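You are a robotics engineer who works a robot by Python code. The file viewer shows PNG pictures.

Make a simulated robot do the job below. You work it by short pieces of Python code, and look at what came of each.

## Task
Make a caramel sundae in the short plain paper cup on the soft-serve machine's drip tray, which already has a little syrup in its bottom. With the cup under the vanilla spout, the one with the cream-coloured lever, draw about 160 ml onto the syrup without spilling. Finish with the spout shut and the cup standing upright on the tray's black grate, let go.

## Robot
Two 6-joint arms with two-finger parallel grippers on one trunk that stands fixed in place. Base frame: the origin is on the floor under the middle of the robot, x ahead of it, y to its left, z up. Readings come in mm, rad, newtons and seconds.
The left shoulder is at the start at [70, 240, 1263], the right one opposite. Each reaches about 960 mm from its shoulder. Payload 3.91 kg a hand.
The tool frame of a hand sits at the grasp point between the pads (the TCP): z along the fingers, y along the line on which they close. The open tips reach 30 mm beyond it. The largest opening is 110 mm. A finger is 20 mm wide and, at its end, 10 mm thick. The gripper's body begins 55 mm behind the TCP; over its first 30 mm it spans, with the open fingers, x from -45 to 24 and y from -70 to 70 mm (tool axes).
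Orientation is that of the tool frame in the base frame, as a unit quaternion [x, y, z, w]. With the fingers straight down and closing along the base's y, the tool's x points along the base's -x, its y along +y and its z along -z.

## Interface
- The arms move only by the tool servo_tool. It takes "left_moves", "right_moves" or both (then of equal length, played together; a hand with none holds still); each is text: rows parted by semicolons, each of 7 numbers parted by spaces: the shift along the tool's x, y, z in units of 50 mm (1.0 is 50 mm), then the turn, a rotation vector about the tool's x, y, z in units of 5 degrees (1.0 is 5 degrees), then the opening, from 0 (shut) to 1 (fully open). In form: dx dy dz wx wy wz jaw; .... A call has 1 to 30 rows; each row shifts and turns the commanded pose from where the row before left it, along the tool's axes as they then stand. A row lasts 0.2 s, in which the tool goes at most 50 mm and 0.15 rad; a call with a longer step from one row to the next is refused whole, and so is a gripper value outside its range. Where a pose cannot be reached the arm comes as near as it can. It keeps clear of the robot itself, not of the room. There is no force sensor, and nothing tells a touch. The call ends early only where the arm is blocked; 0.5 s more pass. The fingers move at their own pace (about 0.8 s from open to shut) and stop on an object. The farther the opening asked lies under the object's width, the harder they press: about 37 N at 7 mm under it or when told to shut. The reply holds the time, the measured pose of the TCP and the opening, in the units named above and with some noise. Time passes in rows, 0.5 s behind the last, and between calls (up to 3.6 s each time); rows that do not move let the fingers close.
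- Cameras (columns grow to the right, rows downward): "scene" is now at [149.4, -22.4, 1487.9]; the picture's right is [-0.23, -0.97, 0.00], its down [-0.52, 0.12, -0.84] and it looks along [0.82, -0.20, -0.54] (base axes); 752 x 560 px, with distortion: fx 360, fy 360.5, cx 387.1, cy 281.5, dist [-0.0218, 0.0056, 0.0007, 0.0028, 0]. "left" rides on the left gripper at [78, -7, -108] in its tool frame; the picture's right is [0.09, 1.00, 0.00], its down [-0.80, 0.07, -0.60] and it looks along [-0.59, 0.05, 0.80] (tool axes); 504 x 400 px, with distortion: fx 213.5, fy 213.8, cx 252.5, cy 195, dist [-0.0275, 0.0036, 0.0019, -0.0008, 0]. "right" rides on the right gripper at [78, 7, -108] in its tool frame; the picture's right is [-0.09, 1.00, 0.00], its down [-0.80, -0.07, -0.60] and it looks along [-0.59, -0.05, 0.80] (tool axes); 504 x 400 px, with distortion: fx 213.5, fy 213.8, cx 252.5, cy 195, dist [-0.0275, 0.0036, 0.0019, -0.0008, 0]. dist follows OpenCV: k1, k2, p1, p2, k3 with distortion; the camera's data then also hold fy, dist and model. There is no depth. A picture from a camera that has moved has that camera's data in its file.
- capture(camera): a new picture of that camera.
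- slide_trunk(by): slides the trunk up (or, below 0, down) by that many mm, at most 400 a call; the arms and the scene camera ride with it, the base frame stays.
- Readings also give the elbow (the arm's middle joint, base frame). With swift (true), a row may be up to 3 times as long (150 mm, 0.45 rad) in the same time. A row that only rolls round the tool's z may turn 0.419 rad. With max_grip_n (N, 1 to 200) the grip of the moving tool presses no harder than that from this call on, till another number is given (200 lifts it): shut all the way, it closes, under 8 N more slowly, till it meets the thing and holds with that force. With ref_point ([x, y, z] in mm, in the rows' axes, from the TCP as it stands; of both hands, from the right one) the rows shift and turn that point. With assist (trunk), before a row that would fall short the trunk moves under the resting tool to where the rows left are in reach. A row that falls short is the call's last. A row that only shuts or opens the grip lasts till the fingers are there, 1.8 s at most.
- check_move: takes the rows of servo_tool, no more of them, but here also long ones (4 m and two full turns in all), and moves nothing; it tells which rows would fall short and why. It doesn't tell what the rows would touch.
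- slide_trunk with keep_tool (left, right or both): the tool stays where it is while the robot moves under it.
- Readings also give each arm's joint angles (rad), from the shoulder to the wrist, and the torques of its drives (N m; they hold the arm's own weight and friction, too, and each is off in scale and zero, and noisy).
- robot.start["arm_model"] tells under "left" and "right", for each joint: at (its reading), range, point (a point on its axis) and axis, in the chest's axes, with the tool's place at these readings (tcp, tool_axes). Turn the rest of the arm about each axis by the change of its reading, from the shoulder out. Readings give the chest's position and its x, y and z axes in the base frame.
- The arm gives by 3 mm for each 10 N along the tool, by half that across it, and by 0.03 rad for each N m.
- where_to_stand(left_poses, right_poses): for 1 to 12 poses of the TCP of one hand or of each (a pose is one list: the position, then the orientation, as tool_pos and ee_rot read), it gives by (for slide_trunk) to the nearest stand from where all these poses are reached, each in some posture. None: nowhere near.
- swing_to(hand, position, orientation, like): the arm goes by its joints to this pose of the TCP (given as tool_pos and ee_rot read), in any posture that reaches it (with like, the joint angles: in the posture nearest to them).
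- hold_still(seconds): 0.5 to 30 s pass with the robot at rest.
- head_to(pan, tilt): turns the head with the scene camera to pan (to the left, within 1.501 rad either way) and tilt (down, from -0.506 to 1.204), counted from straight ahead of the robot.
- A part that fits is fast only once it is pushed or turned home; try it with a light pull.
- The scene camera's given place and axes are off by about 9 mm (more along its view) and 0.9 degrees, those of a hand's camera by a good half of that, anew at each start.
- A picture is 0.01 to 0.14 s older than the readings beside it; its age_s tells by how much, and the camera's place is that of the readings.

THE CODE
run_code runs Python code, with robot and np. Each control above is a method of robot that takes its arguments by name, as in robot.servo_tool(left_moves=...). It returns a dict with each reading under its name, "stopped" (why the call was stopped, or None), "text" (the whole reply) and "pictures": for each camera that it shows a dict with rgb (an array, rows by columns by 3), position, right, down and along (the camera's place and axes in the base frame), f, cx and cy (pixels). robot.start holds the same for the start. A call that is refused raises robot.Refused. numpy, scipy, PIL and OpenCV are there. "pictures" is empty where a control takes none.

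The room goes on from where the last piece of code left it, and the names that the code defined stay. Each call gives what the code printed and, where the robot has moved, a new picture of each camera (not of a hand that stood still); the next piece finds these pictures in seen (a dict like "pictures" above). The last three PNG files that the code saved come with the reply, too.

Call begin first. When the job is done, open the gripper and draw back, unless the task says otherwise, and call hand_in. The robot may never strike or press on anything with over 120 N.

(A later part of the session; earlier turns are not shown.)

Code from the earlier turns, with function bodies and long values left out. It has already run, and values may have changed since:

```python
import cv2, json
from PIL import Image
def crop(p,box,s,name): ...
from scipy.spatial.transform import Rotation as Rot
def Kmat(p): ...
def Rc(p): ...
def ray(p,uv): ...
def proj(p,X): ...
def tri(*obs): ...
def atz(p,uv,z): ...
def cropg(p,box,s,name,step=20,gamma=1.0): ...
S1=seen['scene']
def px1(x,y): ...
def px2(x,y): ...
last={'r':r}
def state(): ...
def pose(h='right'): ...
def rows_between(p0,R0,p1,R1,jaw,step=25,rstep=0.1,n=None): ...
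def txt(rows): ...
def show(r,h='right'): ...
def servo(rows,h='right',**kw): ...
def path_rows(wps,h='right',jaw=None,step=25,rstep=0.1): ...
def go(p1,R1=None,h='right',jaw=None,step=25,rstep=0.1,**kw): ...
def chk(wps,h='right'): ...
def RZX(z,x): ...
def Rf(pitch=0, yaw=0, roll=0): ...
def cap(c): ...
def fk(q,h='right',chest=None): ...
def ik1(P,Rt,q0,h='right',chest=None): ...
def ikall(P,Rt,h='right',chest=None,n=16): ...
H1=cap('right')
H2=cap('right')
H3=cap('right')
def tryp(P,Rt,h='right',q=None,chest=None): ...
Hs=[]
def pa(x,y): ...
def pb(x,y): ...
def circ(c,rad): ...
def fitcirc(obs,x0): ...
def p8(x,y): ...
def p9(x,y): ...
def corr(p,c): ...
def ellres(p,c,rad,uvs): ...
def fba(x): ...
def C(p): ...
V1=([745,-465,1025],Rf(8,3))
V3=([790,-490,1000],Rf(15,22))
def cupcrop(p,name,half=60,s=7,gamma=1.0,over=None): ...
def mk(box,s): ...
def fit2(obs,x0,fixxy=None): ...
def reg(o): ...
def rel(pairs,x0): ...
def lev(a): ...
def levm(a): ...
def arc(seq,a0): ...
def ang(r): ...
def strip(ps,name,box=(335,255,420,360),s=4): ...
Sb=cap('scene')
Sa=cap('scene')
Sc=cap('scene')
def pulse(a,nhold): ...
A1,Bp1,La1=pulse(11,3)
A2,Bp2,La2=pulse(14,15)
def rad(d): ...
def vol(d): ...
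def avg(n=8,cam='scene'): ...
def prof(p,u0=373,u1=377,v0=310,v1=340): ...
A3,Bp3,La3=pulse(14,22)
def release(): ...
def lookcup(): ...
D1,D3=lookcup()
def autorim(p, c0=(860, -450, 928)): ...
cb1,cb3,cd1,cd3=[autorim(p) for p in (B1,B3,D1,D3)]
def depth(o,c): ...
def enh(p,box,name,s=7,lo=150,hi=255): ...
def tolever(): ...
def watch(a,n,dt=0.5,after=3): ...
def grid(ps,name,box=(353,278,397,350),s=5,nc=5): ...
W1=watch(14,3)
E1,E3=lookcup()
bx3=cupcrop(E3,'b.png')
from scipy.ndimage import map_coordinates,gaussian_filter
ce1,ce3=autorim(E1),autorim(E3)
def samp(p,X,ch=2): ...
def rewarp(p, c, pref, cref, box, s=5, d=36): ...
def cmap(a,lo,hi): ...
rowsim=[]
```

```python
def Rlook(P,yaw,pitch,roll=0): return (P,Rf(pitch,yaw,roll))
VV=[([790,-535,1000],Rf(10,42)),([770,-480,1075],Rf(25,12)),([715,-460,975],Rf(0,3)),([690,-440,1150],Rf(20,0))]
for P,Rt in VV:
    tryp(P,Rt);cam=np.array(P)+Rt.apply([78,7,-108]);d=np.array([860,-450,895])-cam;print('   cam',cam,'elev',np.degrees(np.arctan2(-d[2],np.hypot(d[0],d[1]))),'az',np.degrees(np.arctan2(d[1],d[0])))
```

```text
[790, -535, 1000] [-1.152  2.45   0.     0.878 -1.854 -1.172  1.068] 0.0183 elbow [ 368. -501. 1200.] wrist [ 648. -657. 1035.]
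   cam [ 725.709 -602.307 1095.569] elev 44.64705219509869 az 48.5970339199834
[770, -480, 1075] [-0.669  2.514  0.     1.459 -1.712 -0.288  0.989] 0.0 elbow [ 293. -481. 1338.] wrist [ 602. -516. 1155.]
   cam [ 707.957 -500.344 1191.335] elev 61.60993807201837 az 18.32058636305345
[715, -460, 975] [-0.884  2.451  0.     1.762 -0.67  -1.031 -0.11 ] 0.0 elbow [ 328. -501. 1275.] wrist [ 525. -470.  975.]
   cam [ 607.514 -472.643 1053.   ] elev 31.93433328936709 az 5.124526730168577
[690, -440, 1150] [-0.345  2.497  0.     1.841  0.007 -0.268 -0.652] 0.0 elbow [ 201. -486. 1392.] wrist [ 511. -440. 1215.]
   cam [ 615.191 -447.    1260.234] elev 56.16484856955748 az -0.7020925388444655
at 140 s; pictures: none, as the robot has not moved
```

```python
go([785,-525,1005],Rf(10,37));F1=avg(8,'right')
servo(path_rows([V3,V1,([690,-458,1000],Rf(0,2))]));show(last['r']);F2=avg(8,'right')
go([690,-445,1150],Rf(20,0));F3=avg(8,'right')
for p,n in ((F1,'a'),(F2,'b'),(F3,'c')):
    b=cupcrop(p,n+'.png',half=48,s=8)
```

```text
t 140.9 stop None pos [784.8, -526.1, 1004.1] x [0.138 0.107 0.985] z [ 0.785  0.595 -0.175] open 110.0 
  q [-1.065, 2.436, 0.0, 1.021, -1.822, -1.054, 0.99] elbow [355.2, -507.1, 1223.0] tau [21.36, 7.52, 0.99, -8.02, 0.92, -0.82, -0.16] chest 1090.2
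t 143.5 stop None pos [691.3, -457.7, 1001.5] x [ 0.006 -0.001  1.   ] z [ 0.999  0.035 -0.006] open 110.0 
  q [-0.759, 2.374, 0.0, 1.868, -0.649, -0.979, -0.222] elbow [287.0, -523.7, 1289.3] tau [16.61, 9.72, 1.07, -4.26, -0.15, -1.28, -0.04] chest 1090.2
t 145.2 stop None pos [690.0, -445.4, 1149.7] x [0.343 0.003 0.939] z [ 0.939 -0.    -0.343] open 110.0 
  q [-0.339, 2.482, 0.0, 1.838, 0.023, -0.262, -0.684] elbow [194.0, -490.0, 1390.5] tau [14.86, 12.08, 0.63, -7.22, 0.05, -0.87, -0.18] chest 1090.2
a.png (201, 131, 297, 227)
b.png (211, 122, 307, 218)
c.png (216, 138, 312, 234)
at 145 s; pictures: scene, right, a.png, b.png, c.png
```

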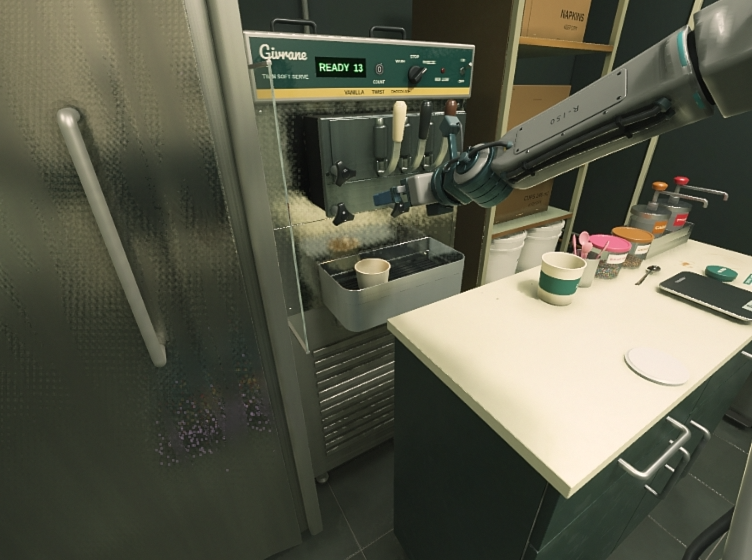

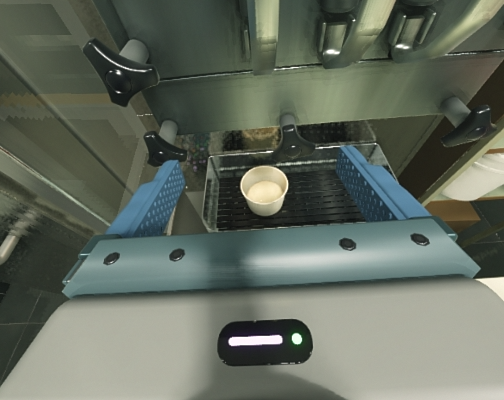

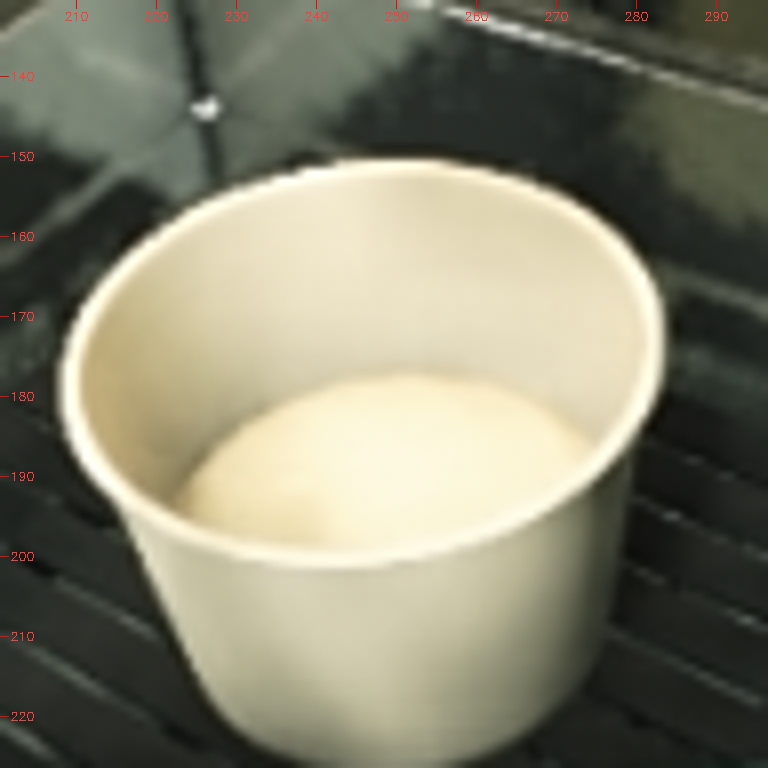

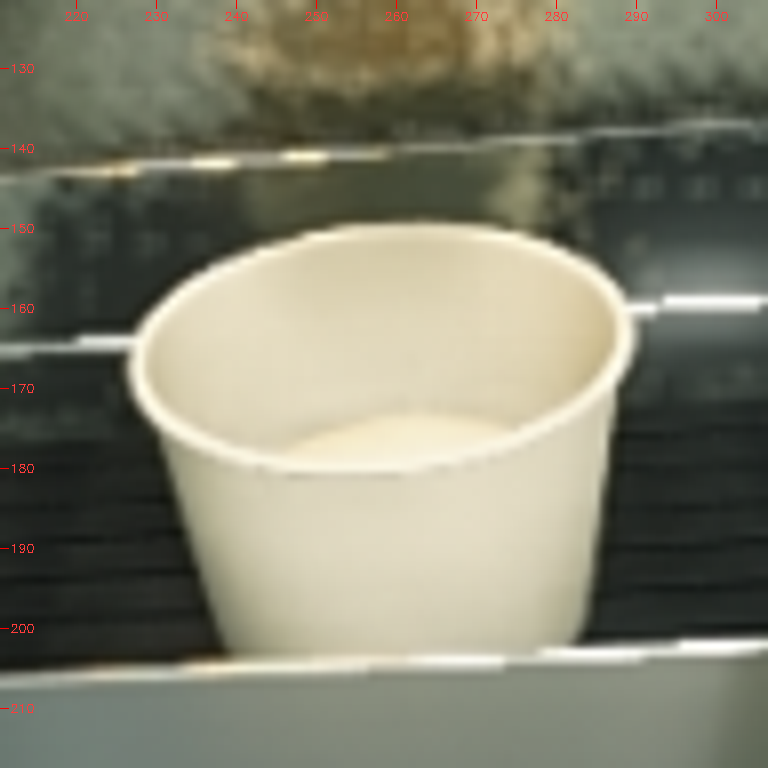

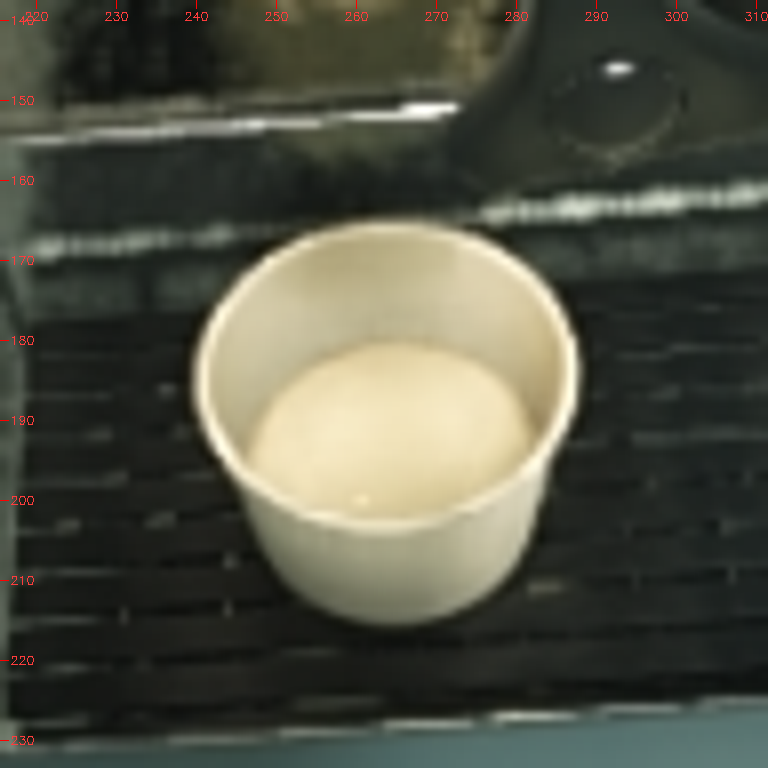

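```python
cf=[autorim(p) for p in (F1,F2,F3)];print(cf)
ma,mb,mc=mk((201,131),8),mk((211,122),8),mk((216,138),8)
g1=(F1,[ma(175,508),ma(240,425),ma(330,383),ma(410,373),ma(500,388),ma(595,448)])
g2=(F2,[mb(280,450),mb(350,424),mb(425,414),mb(480,419),mb(518,427)])
g3=(F3,[mc(247,462),mc(270,400),mc(330,355),mc(395,341),mc(460,355),mc(510,395),mc(533,440)])
for g,c in zip((g1,g2,g3),cf): print(depth(g,c))
for d in (25,30,35,41): print(d,(proj(C(F3),cf[2]+[3,-2.5,-d])[0]-[216,138]+.5)*8)
ims=[]
for p,box in ((F1,(205,145,290,210)),(F2,(220,135,305,200)),(F3,(222,155,307,220))):
    g=np.array(Image.fromarray(p['rgb']).crop(box).resize((85*5,65*5),Image.BICUBIC))[...,2].astype(float);m=np.percentile(g,98);ims.append(cmap(g,m-60,m+5))
Image.fromarray(np.concatenate(ims,1)).save('a.png')
```

```text
[array([ 859.593, -447.014,  926.251]), array([ 860.705, -449.602,  927.846]), array([ 860.47 , -450.263,  925.838])]
(np.float64(41.4), np.float64(47.0), array([-0.4, -0.1, -0. , -0. , -0. ,  0.7]))
(np.float64(40.2), np.float64(53.0), array([-0.7, -0.3,  0.1,  0.3,  0.6]))
(np.float64(40.8), np.float64(50.0), array([-0.4, -0.1,  0.1,  0.4,  0.2, -0.3, -0.5]))
25 [397.673 415.558]
30 [398.276 426.922]
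35 [398.868 438.073]
41 [399.564 451.183]
at 145 s; pictures: a.png
```

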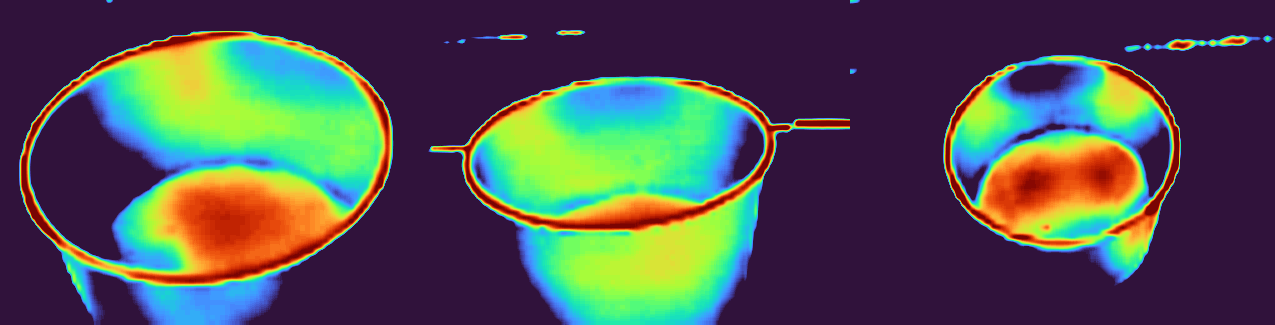

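```python
def lin(a): return (a/255.)**2.2
def width(p,bg):
    out=[]
    for v0,v1 in ((286,291),(292,298),(298,303),(307,313)):
        a=lin(p['rgb'][v0:v1,369:380,0].astype(float));b=lin(bg['rgb'][v0:v1,369:380,0].astype(float))
        out.append(((a-b).sum(1).mean()/(0.55-b.mean()),(a).max(1).mean()))
    return np.array(out).T.round(2).ravel()
for nm,p,bg in (('7deg',Sa,Sb),('11',A1,Sc),('14 p2',A2,Bp1),('14 p3',A3,Bp2))+tuple(('w%d'%i,W1[i],W1[0]) for i in range(1,5)): print(nm,width(p,bg))
grid([Sa,A1,A2,A3,W1[1],W1[2],W1[3],W1[4]],'a.png',box=(364,277,386,340),s=7,nc=8)
```

```text
7deg [0.62 0.87 0.66 0.76 0.26 0.3  0.26 0.27]
11 [0.75 0.9  0.59 0.81 0.36 0.4  0.26 0.31]
14 p2 [0.83 1.48 0.91 1.43 0.38 0.48 0.32 0.43]
14 p3 [0.8  1.02 0.62 0.84 0.39 0.38 0.28 0.38]
w1 [1.27 1.26 0.78 1.12 0.51 0.45 0.3  0.33]
w2 [1.44 1.42 0.87 1.26 0.52 0.52 0.32 0.4 ]
w3 [1.35 1.04 0.65 1.02 0.46 0.34 0.22 0.32]
w4 [1.61 1.23 0.69 1.06 0.51 0.4  0.26 0.33]
at 145 s; pictures: a.png
```

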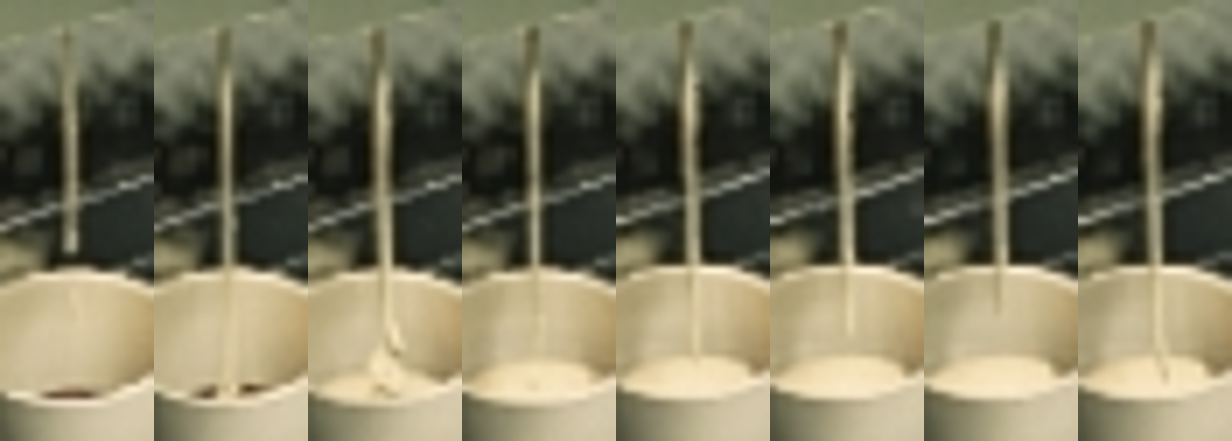

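```python
go([600,-445,1170],Rf(20,0))
r=robot.slide_trunk(by=130);last['r']=r
r=robot.head_to(pan=-1.2,tilt=0.5);last['r']=r
Sx=avg(6)
print(atz(C(S1),(685,355),915),atz(C(S1),(722,336),900))
u,v=proj(C(Sx),[330,-1000,910])[0];print(u,v)
cropg(Sx,(int(u)-110,int(v)-100,int(u)+110,int(v)+60),5,'a.png')
```

```text
t 147.4 stop None pos [598.7, -444.8, 1170.4] x [ 0.336 -0.004  0.942] z [ 0.942  0.002 -0.336] open 110.0 
  q [-0.017, 2.21, 0.0, 2.073, 0.726, -0.398, -1.588] elbow [92.9, -568.1, 1333.0] tau [9.83, 14.33, 0.88, -5.51, -0.16, -0.23, -0.11] chest 1089.9
[  346.826 -1031.974   915.   ] [  336.01  -1231.785   900.   ]
422.0501217941109 293.9955384838054
at 151 s; pictures: scene, right, left, a.png
```

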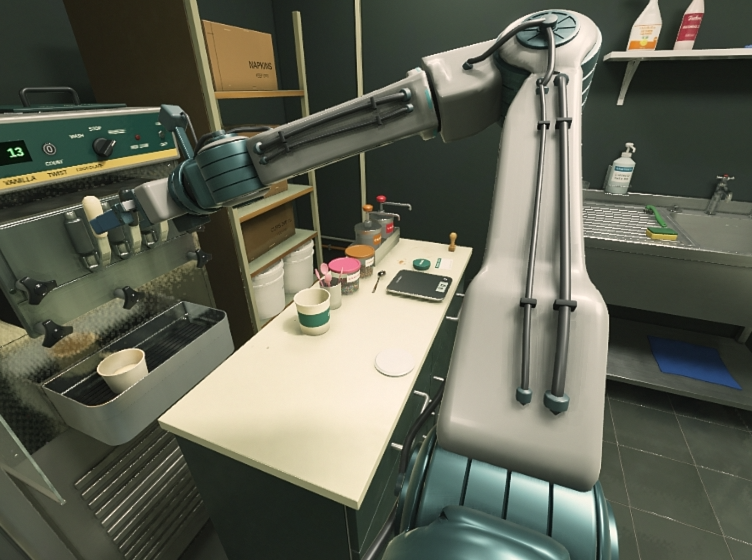

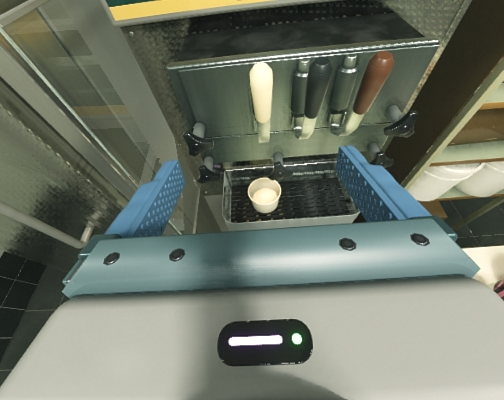

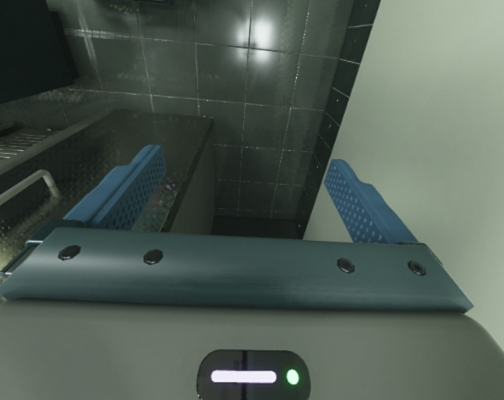

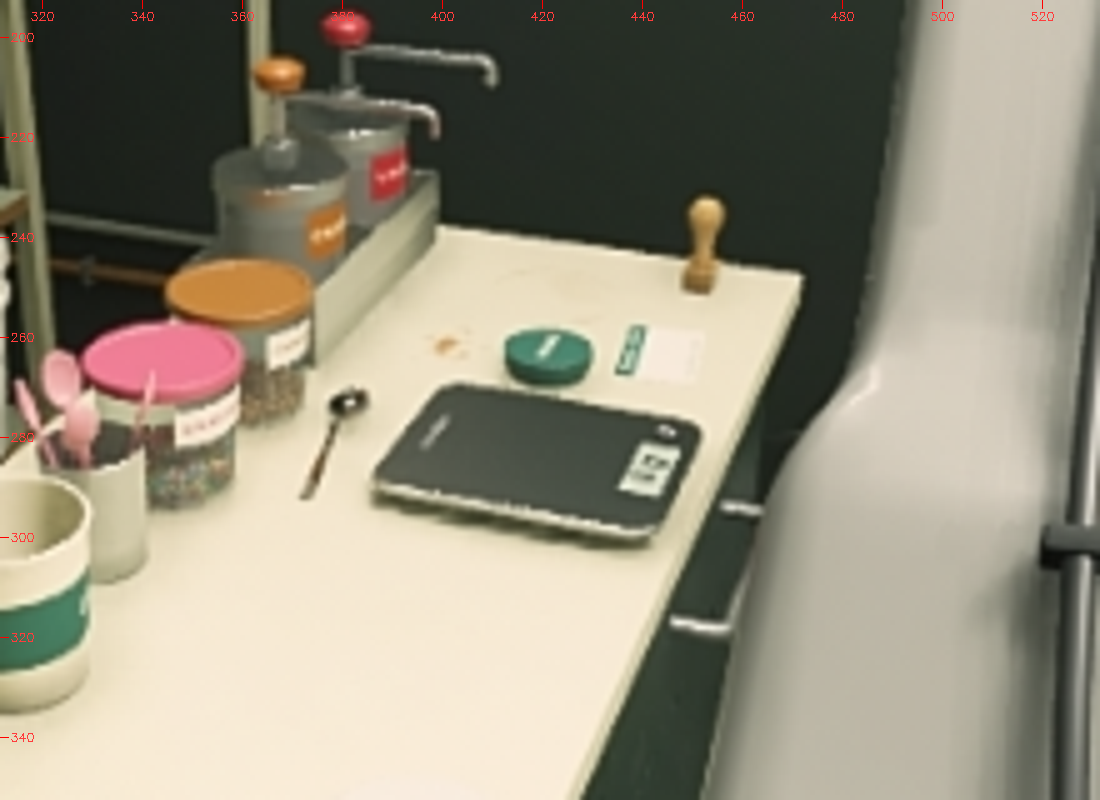

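```python
cropg(F3,(120,90,440,250),3.3,'a.png',gamma=.7)
cropg(F2,(100,0,440,250),3.3,'b.png',gamma=.7)
def atx(p,uv,x):
    o,d=ray(p,uv);return o+d*(x-o[0])/d[0]
# tray front rim: line along y; intersect rays in x-z
def xz(obs):
    A=np.zeros((2,2));b=np.zeros(2)
    for p,uv in obs:
        o,d=ray(C(p),uv);o=o[[0,2]];d=d[[0,2]];d/=np.linalg.norm(d);M=np.eye(2)-np.outer(d,d);A+=M;b+=M@o
    return np.linalg.solve(A,b)
print('front rim',xz([(F2,mb(400,660)),(F3,mc(400,722)),(H2,pb(560,658)),(H3,pb(520,163)),(Hs[1],pa(490,320))]))
print('knob BM c',tri((C(H1),pb(627,577)),(C(H2),pb(626,293)),(C(H3),pb(468,790)),(C(Hs[0]),pa(265,888))))
print('knob BM low',tri((C(H2),pb(577,343)),(C(H3),pb(525,728)),(C(Hs[0]),pa(322,823)),(C(Hs[2]),pa(747,852))))
print('knob BL c',tri((C(H1),pb(338,590)),(C(H2),pb(234,318)),(C(Hs[0]),pa(680,882))))
print('door bottom',xz([(H2,pb(450,295)),(H3,pb(553,697)),(Hs[2],pa(500,825)),(H1,pb(520,545))]))
```

```text
front rim [763.877 932.044]
knob BM c (array([ 776.973, -480.747, 1096.29 ]), [2.5, 2.1, 0.7, 2.1])
knob BM low (array([ 780.835, -461.792, 1077.282]), [0.3, 1.1, 0.5, 0.6])
knob BL c (array([ 775.763, -343.519, 1103.269]), [2.5, 3.3, 1.4])
door bottom [ 830.158 1083.55 ]
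at 151 s; pictures: a.png, b.png
```

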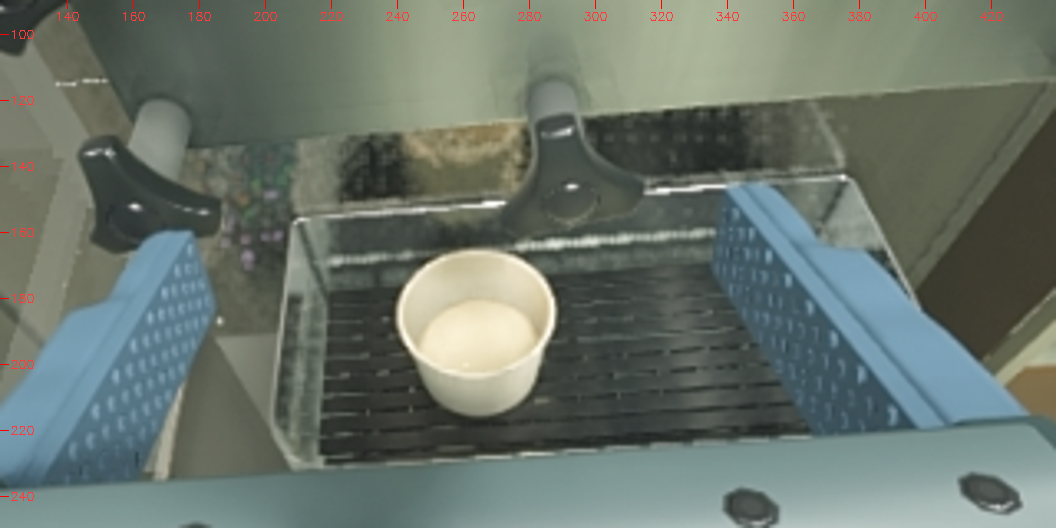

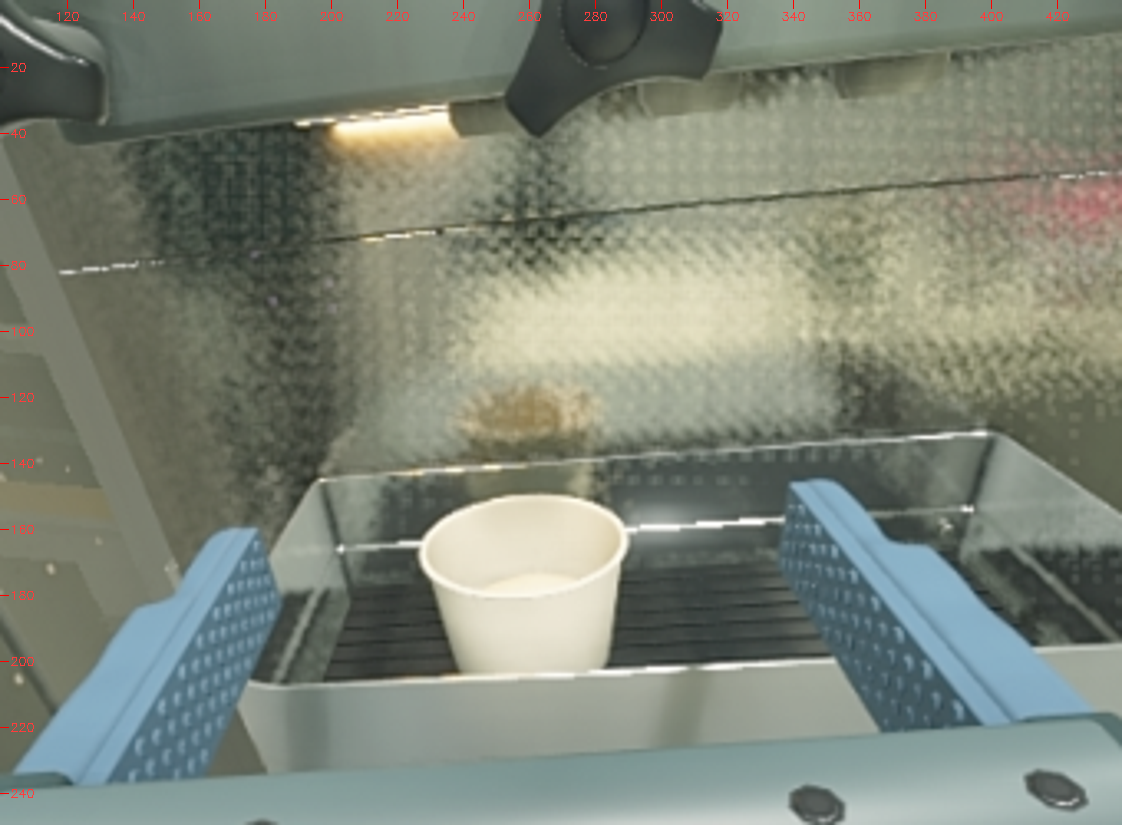

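```python
r=robot.slide_trunk(by=100);last['r']=r
r=robot.head_to(pan=-0.75,tilt=0.5);last['r']=r;show(r)
q0=np.array(last['r']['right_joint angles'])
Pt,Rt=[590,-450,1290],Rf(15,0,90)
sol=ikall(Pt,Rt,n=24)
for q1 in sol:
    print(Pt,q1,fk(q1)[2][3].round())
q1=[q for q in sol if q[1]<1.57 and q[5]<0][0]
for s in np.linspace(0,1,7):
    p,R,pts=fk(q0+(q1-q0)*s);print('  ',p.round(),R[:,2].round(2),pts[3].round(),pts[5].round())
try:
    r=robot.swing_to(hand='right',position=Pt,orientation=list(Rt.as_quat()),like=[float(v) for v in q1]);last['r']=r;show(r)
except robot.Refused as e: print('refused',e)
```

```text
t 154.2 stop None pos [599.4, -443.9, 1400.1] x [ 0.341 -0.003  0.94 ] z [ 0.94  -0.002 -0.341] open 110.0 
  q [-0.016, 2.211, 0.0, 2.072, 0.735, -0.398, -1.595] elbow [92.9, -566.6, 1564.5] tau [8.94, 14.82, 0.79, -6.15, -0.27, -0.07, -0.07] chest 1318.2
[590, -450, 1290] [ 0.291  1.22   0.     2.173 -2.479  0.928  2.298] [ 130. -626. 1189.]
[590, -450, 1290] [ 0.291  1.221  0.     2.173  0.663 -0.928 -0.843] [ 130. -626. 1190.]
[590, -450, 1290] [-0.167  1.922  0.     2.173  0.162 -0.576  0.216] [ 114. -626. 1454.]
   [ 597. -446. 1401.] [ 0.94 -0.   -0.34] [  94. -570. 1563.] [ 418. -445. 1465.]
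   [ 590. -467. 1387.] [ 0.95 -0.02 -0.3 ] [  84. -606. 1507.] [ 409. -463. 1444.]
   [ 585. -480. 1369.] [ 0.96 -0.04 -0.28] [  80. -632. 1445.] [ 403. -473. 1422.]
   [ 583. -486. 1348.] [ 0.96 -0.05 -0.26] [  82. -647. 1380.] [ 400. -477. 1399.]
   [ 583. -482. 1327.] [ 0.97 -0.04 -0.26] [  92. -651. 1314.] [ 399. -474. 1376.]
   [ 586. -470. 1307.] [ 0.97 -0.03 -0.26] [ 108. -644. 1250.] [ 402. -465. 1356.]
   [ 590. -450. 1290.] [ 0.97  0.   -0.26] [ 130. -626. 1190.] [ 406. -450. 1339.]
t 156.9 stop None pos [589.7, -449.4, 1290.5] x [-0.003 -1.    -0.003] z [ 0.965 -0.003 -0.261] open 110.0 
  q [-0.147, 1.894, 0.0, 2.176, 0.201, -0.579, 0.159] elbow [106.2, -630.3, 1444.7] tau [9.27, 17.01, 0.81, -2.46, -0.51, -0.38, -0.06] chest 1318.2
at 157 s; pictures: scene, right, left
```

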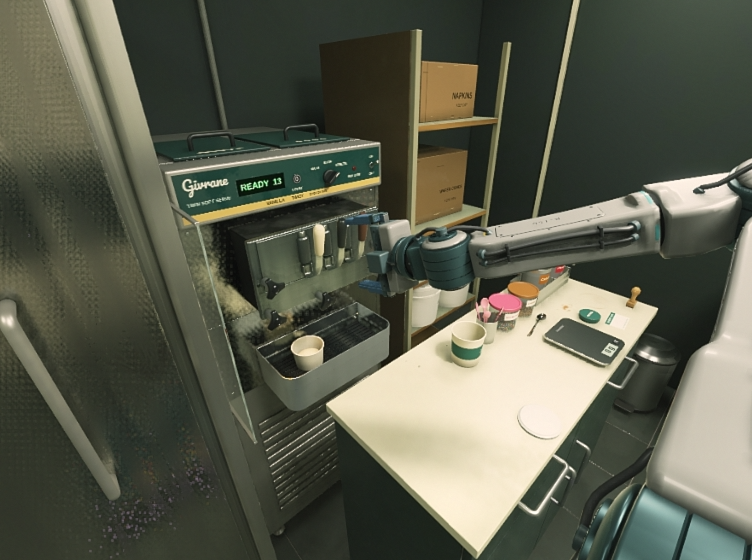

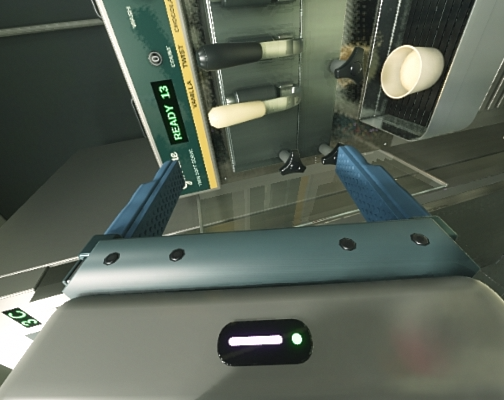

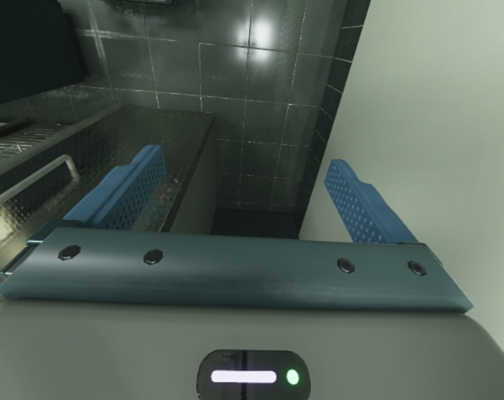

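```python
q0=np.array(last['r']['right_joint angles'])
def jpath(qs,n=8):
    out=[];qa=np.array(last['r']['right_joint angles'])
    p0,R0=pose();pf,Rf_,_=fk(qa);dp=p0-pf
    for qb in qs:
        for s in np.linspace(0,1,n+1)[1:]:
            p,R,pts=fk(qa+(np.array(qb)-qa)*s);out.append((p+dp,Rot.from_matrix(R)))
        qa=np.array(qb)
    return out
qB=np.array([0.05,1.25,0,2.176,0.6,-0.7,-0.6])
w=jpath([qB],10)
for P,Rt in w[::3]+w[-1:]: print(P.round(),Rt.as_matrix()[:,2].round(2))
tail=[([600,-380,1200],Rf(20,0,100)),([650,-380,1100],Rf(25,0,120))]
print(robot.check_move(right_moves=txt(path_rows(w+tail,step=50,rstep=.15)))['text'])
```

```text
[ 587. -455. 1283.] [ 0.97 -0.01 -0.26]
[ 582. -461. 1258.] [ 0.96 -0.   -0.27]
[ 581. -452. 1231.] [ 0.96  0.04 -0.29]
[ 582. -428. 1208.] [ 0.95  0.11 -0.3 ]
[ 582. -428. 1208.] [ 0.95  0.11 -0.3 ]
every row is in reach
at 157 s; pictures: scene
```

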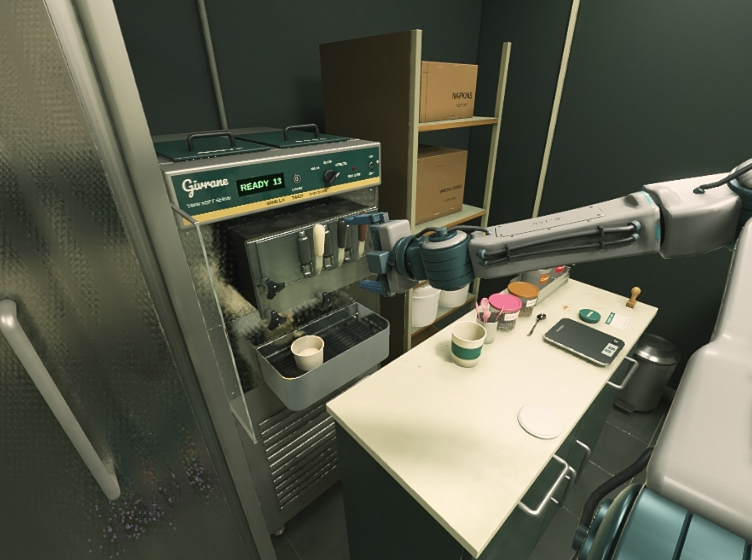

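```python
r=servo(path_rows(w,step=50,rstep=.15));show(r)
```

```text
t 159.5 stop None pos [584.0, -429.2, 1207.0] x [ 0.049 -0.977 -0.206] z [ 0.948  0.11  -0.297] open 110.0 
  q [0.049, 1.248, 0.0, 2.176, 0.593, -0.698, -0.599] elbow [94.9, -631.4, 1190.4] tau [9.38, 16.27, 0.75, 2.03, -0.24, 0.51, -0.16] chest 1318.4
at 160 s; pictures: scene, right
```

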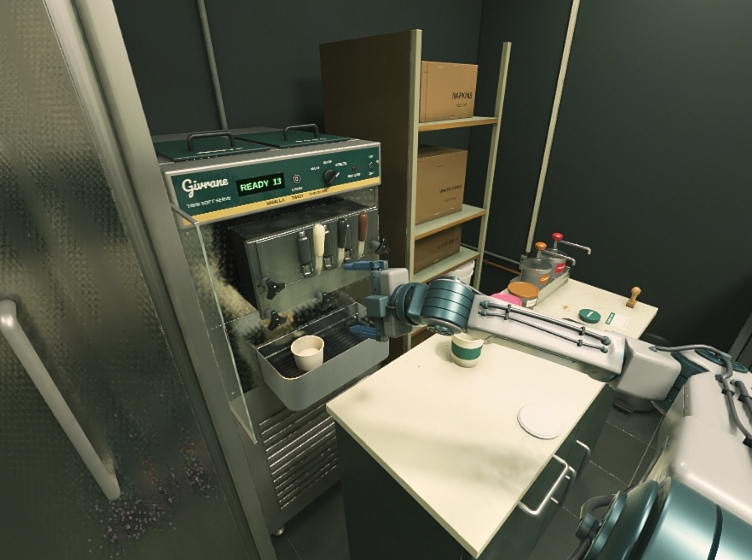

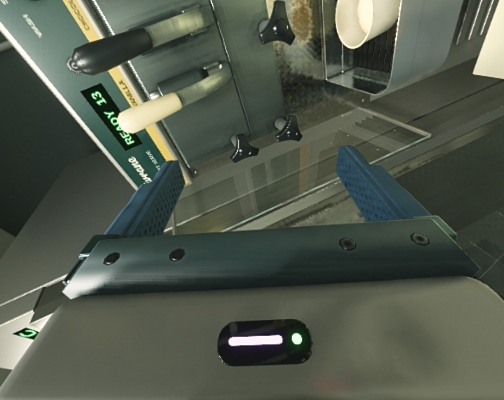

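```python
camp=np.array([140,-50,1555.]);Pw=np.array([430,-440,1330.])
mid=Pw+100*np.array([.7,.7,0]);rayv=(mid-camp)/np.linalg.norm(mid-camp)
z=np.cross(rayv,[0,0,1]);z/=np.linalg.norm(z);z*=np.sign(z[0])
for sgn in (1,-1):
    x=np.cross(sgn*rayv,z);Rt=RZX(z,x);print(x,z);tryp(Pw+190*z,Rt)
```

```text
[ 0.316 -0.281  0.906] [ 0.664  0.747 -0.   ]
[ 556.229 -297.992 1330.   ] [-0.332  2.144  0.     2.129  1.401  0.639 -2.302] 0.0 elbow [ 162. -586. 1522.] wrist [ 430. -440. 1330.]
[-0.316  0.281 -0.906] [ 0.664  0.747 -0.   ]
[ 556.229 -297.992 1330.   ] [ 0.396  0.999  0.     2.129  1.716 -0.678  0.1  ] 0.0 elbow [ 175. -586. 1121.] wrist [ 430. -440. 1330.]
at 160 s; pictures: none, as the robot has not moved
```

```python
Rt=RZX(z,np.cross(-rayv,z));Pt=Pw+190*z
w=[([590,-400,1260],Rf(15,10,150)),(Pt,Rt)]
t=robot.check_move(right_moves=txt(path_rows(w,step=50,rstep=.15)))['text'];print(t)
if 'every' in t:
    r=servo(path_rows(w));show(r)
    r=robot.head_to(pan=-0.72,tilt=0.5);last['r']=r
    Sh=avg(4);P_,R_=pose();q=C(Sh)
    box=(260,170,520,400);cropg(Sh,box,4,'a.png',gamma=.8)
    im=np.array(Image.open('a.png'))
    print(R_.inv().apply(q['position']-P_))
    for zz in range(-250,51,25):
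        for xx in range(-75,126,25):
            u,v=(proj(q,P_+R_.apply([xx,0,zz]))[0]-box[:2]+.5)*4
            cv2.circle(im,(int(u),int(v)),2,(255,0,0) if xx==0 or zz==0 else (255,255,0),-1)
    Image.fromarray(im).save('a.png')
```

```text
every row is in reach
t 164.3 stop None pos [553.8, -297.0, 1330.9] x [-0.319  0.277 -0.906] z [ 0.661  0.751 -0.003] open 110.0 
  q [0.386, 1.026, 0.0, 2.136, 1.744, -0.656, 0.093] elbow [170.2, -591.6, 1128.6] tau [11.84, 12.99, 0.72, 1.16, 0.29, 0.82, -0.08] chest 1318.4
[   0.393  516.688 -110.49 ]
at 165 s; pictures: scene, right, a.png
```

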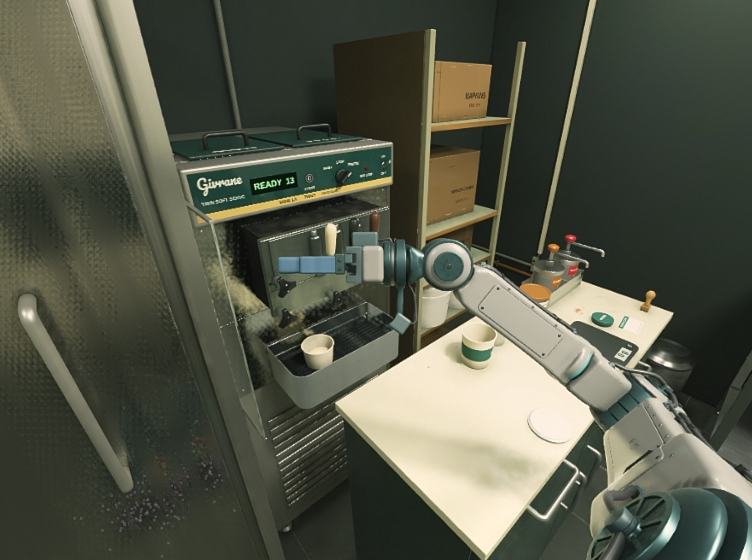

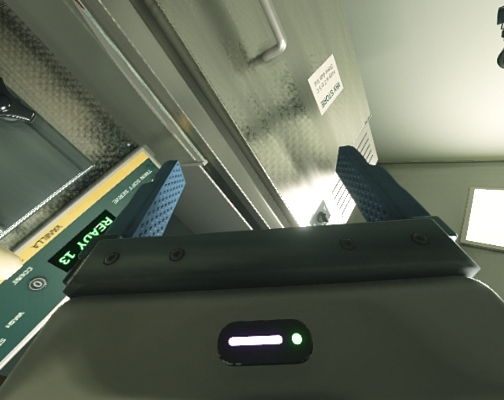

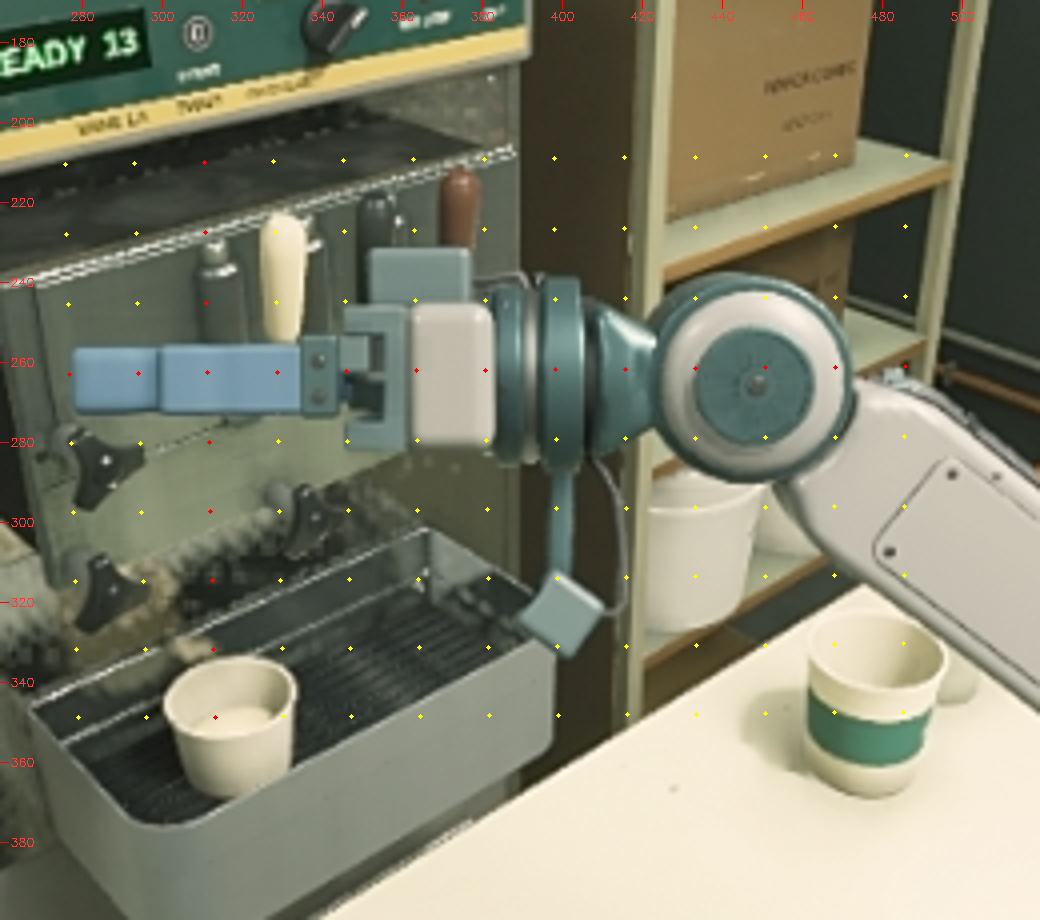

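```python
P_,R_=pose()
for sg in (90,-90):
    R2=R_*Rot.from_euler('z',sg,degrees=True)
    if R2.as_matrix()[:,0]@rayv>0: break
go(P_,R2,rstep=.14)
Sh2=avg(4);P_,R_=pose();q=C(Sh2)
box=(260,170,520,400);cropg(Sh2,box,4,'a.png',gamma=.8)
im=np.array(Image.open('a.png'))
for zz in range(-200,51,25):
    for yy in range(-75,76,25):
        u,v=(proj(q,P_+R_.apply([-45,yy,zz]))[0]-box[:2]+.5)*4
        cv2.circle(im,(int(u),int(v)),2,(255,0,0) if yy==0 or zz==0 else ((255,255,0) if yy>0 else (0,255,255)),-1)
Image.fromarray(im).save('a.png')
ql=[0.6,0.4,0,1.2,0.5,-0.7,0]
for ch in (1320,1360,1400):
    print(ch)
    tryp([852,-450,921],Rf(30,0,180),q=ql,chest=ch)
    tryp([690,-425,1000],Rf(30,0,180),q=ql,chest=ch)
    for yaw in (-40,-60,-80):
        for z_ in (970,1100):
            tryp([360,-1020,z_],Rf(30,yaw,180),q=[0,1.1,0,1,0,-.5,0],chest=ch)
```

```text
t 168.3 stop None pos [554.4, -297.2, 1331.2] x [ 0.678 -0.6   -0.426] z [ 0.66   0.751 -0.006] open 110.0 
  q [0.386, 1.026, 0.0, 2.135, 1.745, -0.66, -1.478] elbow [166.8, -591.3, 1130.7] tau [11.9, 13.46, 0.98, 1.42, 0.32, 0.95, -0.13] chest 1318.4
1320
[852, -450, 921] [ 0.702  0.321  0.     0.842  0.593 -0.559 -0.407] 0.0 elbow [ 337. -370. 1036.] wrist [ 687. -450. 1016.]
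[690, -425, 1000] [ 0.268  0.5    0.     1.697  0.449 -0.903  0.077] 0.0 elbow [ 184. -437.  979.] wrist [ 525. -425. 1095.]
[360, -1020, 970] [-0.303  1.29   0.     0.687 -0.48   0.247  2.01 ] 0.0 elbow [  55. -635. 1206.] wrist [ 234. -914. 1065.]
[360, -1020, 1100] [-0.515  1.536  0.     0.63   2.862 -0.425 -1.013] 0.1793 elbow [  81. -651. 1298.] wrist [ 246. -953. 1192.]
[360, -1020, 970] [-0.333  1.305  0.     0.86   0.469 -0.273  1.261] 0.0 elbow [  54. -636. 1212.] wrist [ 278. -878. 1065.]
[360, -1020, 1100] [-0.502  1.571  0.     0.843  1.032 -0.333  1.002] 0.2079 elbow [  88. -651. 1311.] wrist [ 312. -905. 1188.]
[360, -1020, 970] [-0.071  1.206  0.     0.857  0.242 -0.682  1.386] 0.0 elbow [  79. -624. 1173.] wrist [ 331. -858. 1065.]
[360, -1020, 1100] [-0.432  1.571  0.     0.987  0.648 -0.755  1.515] 0.0873 elbow [  88. -651. 1312.] wrist [ 351. -866. 1191.]
1360
[852, -450, 921] [ 0.721  0.305  0.     0.7    0.701 -0.456 -0.548] 0.0 elbow [ 343. -364. 1080.] wrist [ 687. -450. 1016.]
[690, -425, 1000] [ 0.237  0.468  0.     1.63   0.442 -0.813  0.037] 0.0 elbow [ 175. -426. 1009.] wrist [ 525. -425. 1095.]
[360, -1020, 970] [-0.074  1.174  0.     0.533 -0.665  0.328  1.95 ] 0.0 elbow [  78. -619. 1201.] wrist [ 234. -914. 1065.]
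[360, -1020, 1100] [-0.517  1.487  0.     0.694  2.862 -0.319 -1.047] 0.1202 elbow [  70. -649. 1321.] wrist [ 245. -938. 1193.]
[360, -1020, 970] [-0.148  1.182  0.     0.744  0.492 -0.242  1.019] 0.0 elbow [  67. -620. 1204.] wrist [ 278. -878. 1065.]
[360, -1020, 1100] [-0.659  1.571  0.     0.889  0.658 -0.243  1.49 ] 0.13 elbow [  86. -651. 1348.] wrist [ 297. -893. 1184.]
[360, -1020, 970] [ 0.044  1.11   0.     0.741  0.129 -0.615  1.349] 0.0 elbow [  98. -608. 1179.] wrist [ 331. -858. 1065.]
[360, -1020, 1100] [-0.561  1.571  0.     1.008  0.592 -0.674  1.676] 0.0207 elbow [  87. -651. 1350.] wrist [ 336. -860. 1193.]
1400
[852, -450, 921] [ 0.776  0.288  0.     0.491  0.945 -0.345 -0.836] 0.0 elbow [ 360. -357. 1134.] wrist [ 687. -450. 1016.]
[690, -425, 1000] [ 0.216  0.436  0.     1.553  0.445 -0.723 -0.012] 0.0 elbow [ 169. -414. 1042.] wrist [ 525. -425. 1095.]
[360, -1020, 970] [ 0.256  1.073  0.     0.206 -0.731  0.477  1.681] 0.0 elbow [ 139. -601. 1216.] wrist [ 234. -914. 1065.]
[360, -1020, 1100] [-0.488  1.423  0.     0.736  2.862 -0.244 -1.112] 0.0534 elbow [  59. -646. 1338.] wrist [ 241. -923. 1195.]
[360, -1020, 970] [ 0.018  1.082  0.     0.584  0.592 -0.172  0.734] 0.0 elbow [  93. -603. 1208.] wrist [ 278. -878. 1065.]
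[360, -1020, 1100] [-0.778  1.571  0.     0.934  0.242 -0.224  1.99 ] 0.0315 elbow [  84. -651. 1386.] wrist [ 282. -881. 1191.]
[360, -1020, 970] [ 0.172  1.025  0.     0.579  0.    -0.516  1.335] 0.0 elbow [ 126. -591. 1194.] wrist [ 331. -858. 1065.]
[360, -1020, 1100] [-0.253  1.359  0.     0.965  0.399 -0.721  1.478] 0.0 elbow [  68. -642. 1312.] wrist [ 331. -858. 1195.]
at 168 s; pictures: scene, right, a.png
```

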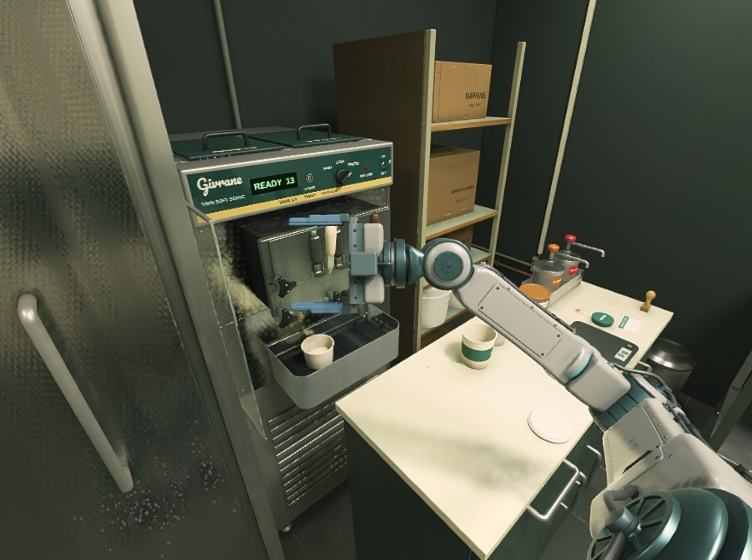

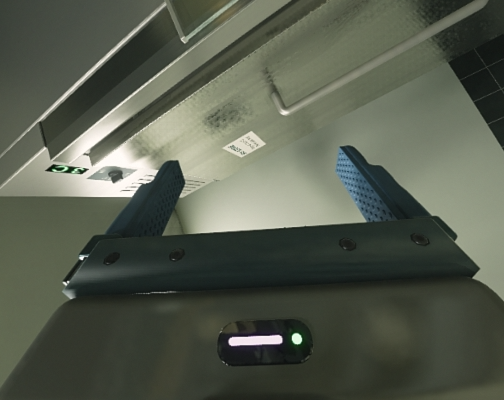

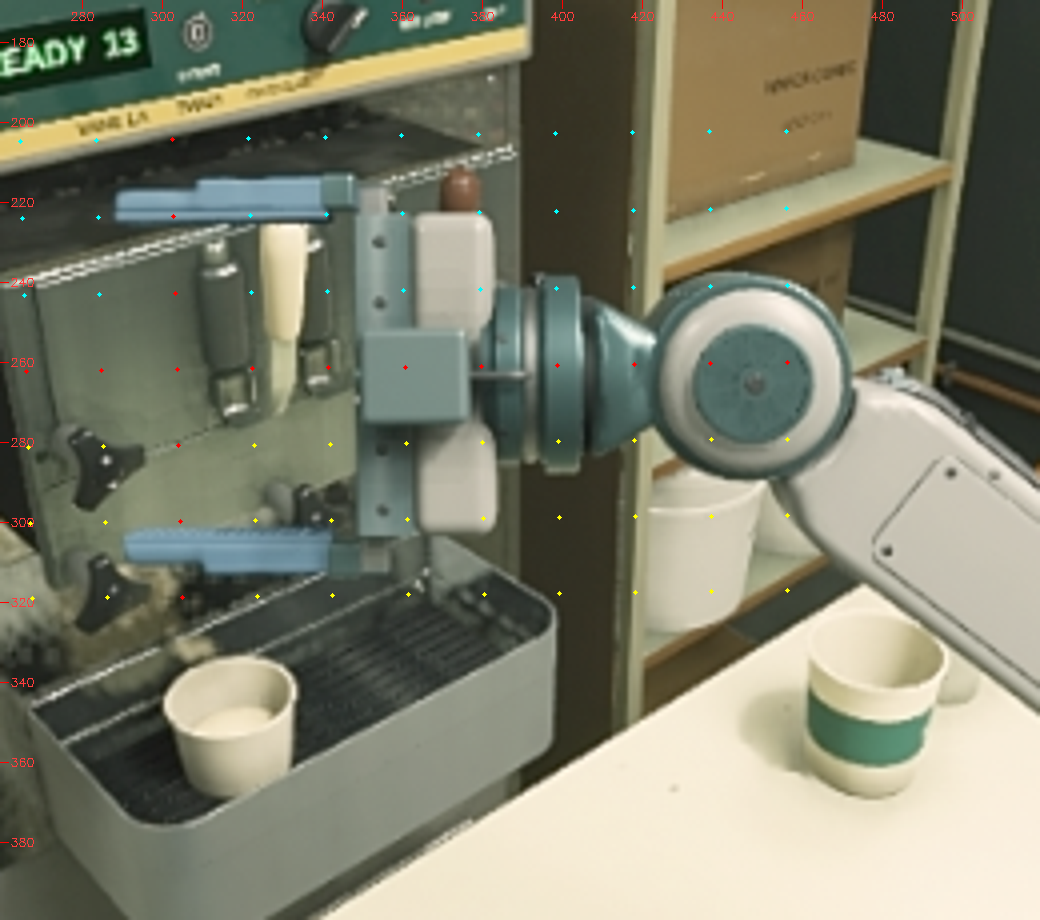

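```python
def W(wr,yaw,pitch=30): 
    Rt=Rf(pitch,yaw,180);return (np.array(wr,float)+Rt.apply([0,0,190]),Rt)
carry=[([690,-425,1000],Rf(30,0,180)),W([490,-430,1145],-15),W([430,-470,1150],-55),W([410,-580,1145],-88),W([385,-720,1135],-90),W([345,-850,1110],-85)]
def simpath(wps,q,chest,n=4,verbose=True):
    (p,R)=wps[0];p=np.array(p,float);q,e=ik1(p,R,q,chest=chest)
    for p1,R1 in wps[1:]:
        p1=np.array(p1,float);rv=(R.inv()*R1).as_rotvec()
        for s in np.linspace(0,1,n+1)[1:]:
            q,e=ik1(p+(p1-p)*s,R*Rot.from_rotvec(rv*s),q,chest=chest)
            if verbose or e>1e-3: print((p+(p1-p)*s).round(),q.round(2),round(e,3),fk(q,chest=chest)[2][3].round())
        p,R=p1,R1
    return q
simpath(carry,[0.2,.45,0,1.6,.44,-.8,0],1380,n=3)
```

```text
[ 676. -441. 1017.] [ 0.2   0.49  0.    1.66  0.34 -0.81  0.17] 0.0 [ 161. -433. 1029.]
[ 663. -457. 1033.] [ 0.18  0.52  0.    1.72  0.25 -0.87  0.32] 0.0 [ 153. -446. 1035.]
[ 649. -473. 1050.] [ 0.16  0.56  0.    1.78  0.18 -0.94  0.45] 0.0 [ 146. -459. 1041.]
[ 607. -517. 1052.] [ 0.08  0.64  0.    1.85  0.01 -1.05  0.75] 0.0 [ 117. -486. 1055.]
[ 566. -561. 1053.] [ 0.02  0.72  0.    1.88 -0.1  -1.19  1.  ] 0.0 [  96. -512. 1073.]
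[ 524. -605. 1055.] [-0.04  0.81  0.    1.89 -0.14 -1.35  1.22] 0.0 [  80. -538. 1098.]
[ 488. -651. 1053.] [-0.09  0.92  0.    1.86 -0.11 -1.45  1.4 ] 0.0 [  67. -567. 1131.]
[ 452. -698. 1052.] [-0.14  1.02  0.    1.8  -0.04 -1.53  1.58] 0.0 [  59. -591. 1166.]
[ 416. -744. 1050.] [-0.19  1.12  0.    1.72  0.06 -1.59  1.73] 0.0 [  55. -609. 1201.]
[ 405. -791. 1047.] [-0.25  1.2   0.    1.62  0.14 -1.47  1.78] 0.0 [  53. -623. 1233.]
[ 395. -838. 1043.] [-0.28  1.25  0.    1.5   0.19 -1.35  1.8 ] 0.0 [  54. -630. 1251.]
[ 385. -885. 1040.] [-0.26  1.26  0.    1.36  0.21 -1.24  1.76] 0.0 [  56. -631. 1254.]
[ 376. -928. 1032.] [-0.23  1.24  0.    1.22  0.2  -1.09  1.69] 0.0 [  59. -629. 1247.]
[ 368. -971. 1023.] [-0.14  1.2   0.    1.05  0.18 -0.94  1.58] 0.0 [  69. -623. 1231.]
[  359. -1014.  1015.] [ 0.01  1.15  0.    0.83  0.15 -0.76  1.42] 0.0 [  92. -615. 1213.]
at 168 s; pictures: none, as the robot has not moved
```

```python
w=[(Pt,Rt) for Pt,Rt in [([590,-400,1260],Rf(15,10,160)),([640,-440,1130],Rf(30,-5,180))]]
t=robot.check_move(right_moves=txt(path_rows(w,step=50,rstep=.15)))['text'];print(t)
if 'every' in t:
    r=servo(path_rows(w,rstep=.14));show(r)
    r=robot.slide_trunk(by=1390-r['chest position'][2],keep_tool='right');last['r']=r;show(r)
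    w=[(np.array(P)+[0,0,25],Rt) for P,Rt in carry[1:5]]
    t=robot.check_move(right_moves=txt(path_rows(w,step=60,rstep=.2)))['text'];print(t)
    if 'every' in t:
        r=servo(path_rows(w));show(r)
        r=robot.head_to(pan=-1.15,tilt=0.6);last['r']=r
```

```text
every row is in reach
t 172.2 stop None pos [641.1, -439.3, 1129.0] x [-0.497  0.043 -0.866] z [ 0.864 -0.069 -0.499] open 110.0 
  q [0.307, 0.724, 0.0, 1.988, 0.487, -1.189, 0.367] elbow [181.9, -512.0, 1035.2] tau [13.54, 11.56, 0.75, 4.48, -0.24, 0.66, -0.12] chest 1318.4
t 174.2 stop None pos [641.3, -439.7, 1128.6] x [-0.497  0.043 -0.866] z [ 0.864 -0.069 -0.499] open 110.0 
  q [0.197, 0.663, 0.0, 1.923, 0.417, -1.037, 0.337] elbow [153.9, -491.7, 1076.8] tau [12.49, 12.39, 0.72, 5.83, -0.08, 0.68, 0.0] chest 1389.3
every row is in reach
t 180.5 stop None pos [383.7, -884.5, 1065.7] x [ 0.003  0.497 -0.868] z [-0.003 -0.868 -0.497] open 110.0 
  q [-0.351, 1.351, 0.0, 1.401, 0.284, -1.237, 1.834] elbow [56.9, -638.0, 1298.0] tau [6.09, 22.76, 0.79, 0.12, -0.54, -0.35, -0.07] chest 1389.0
at 182 s; pictures: scene, right, left
```

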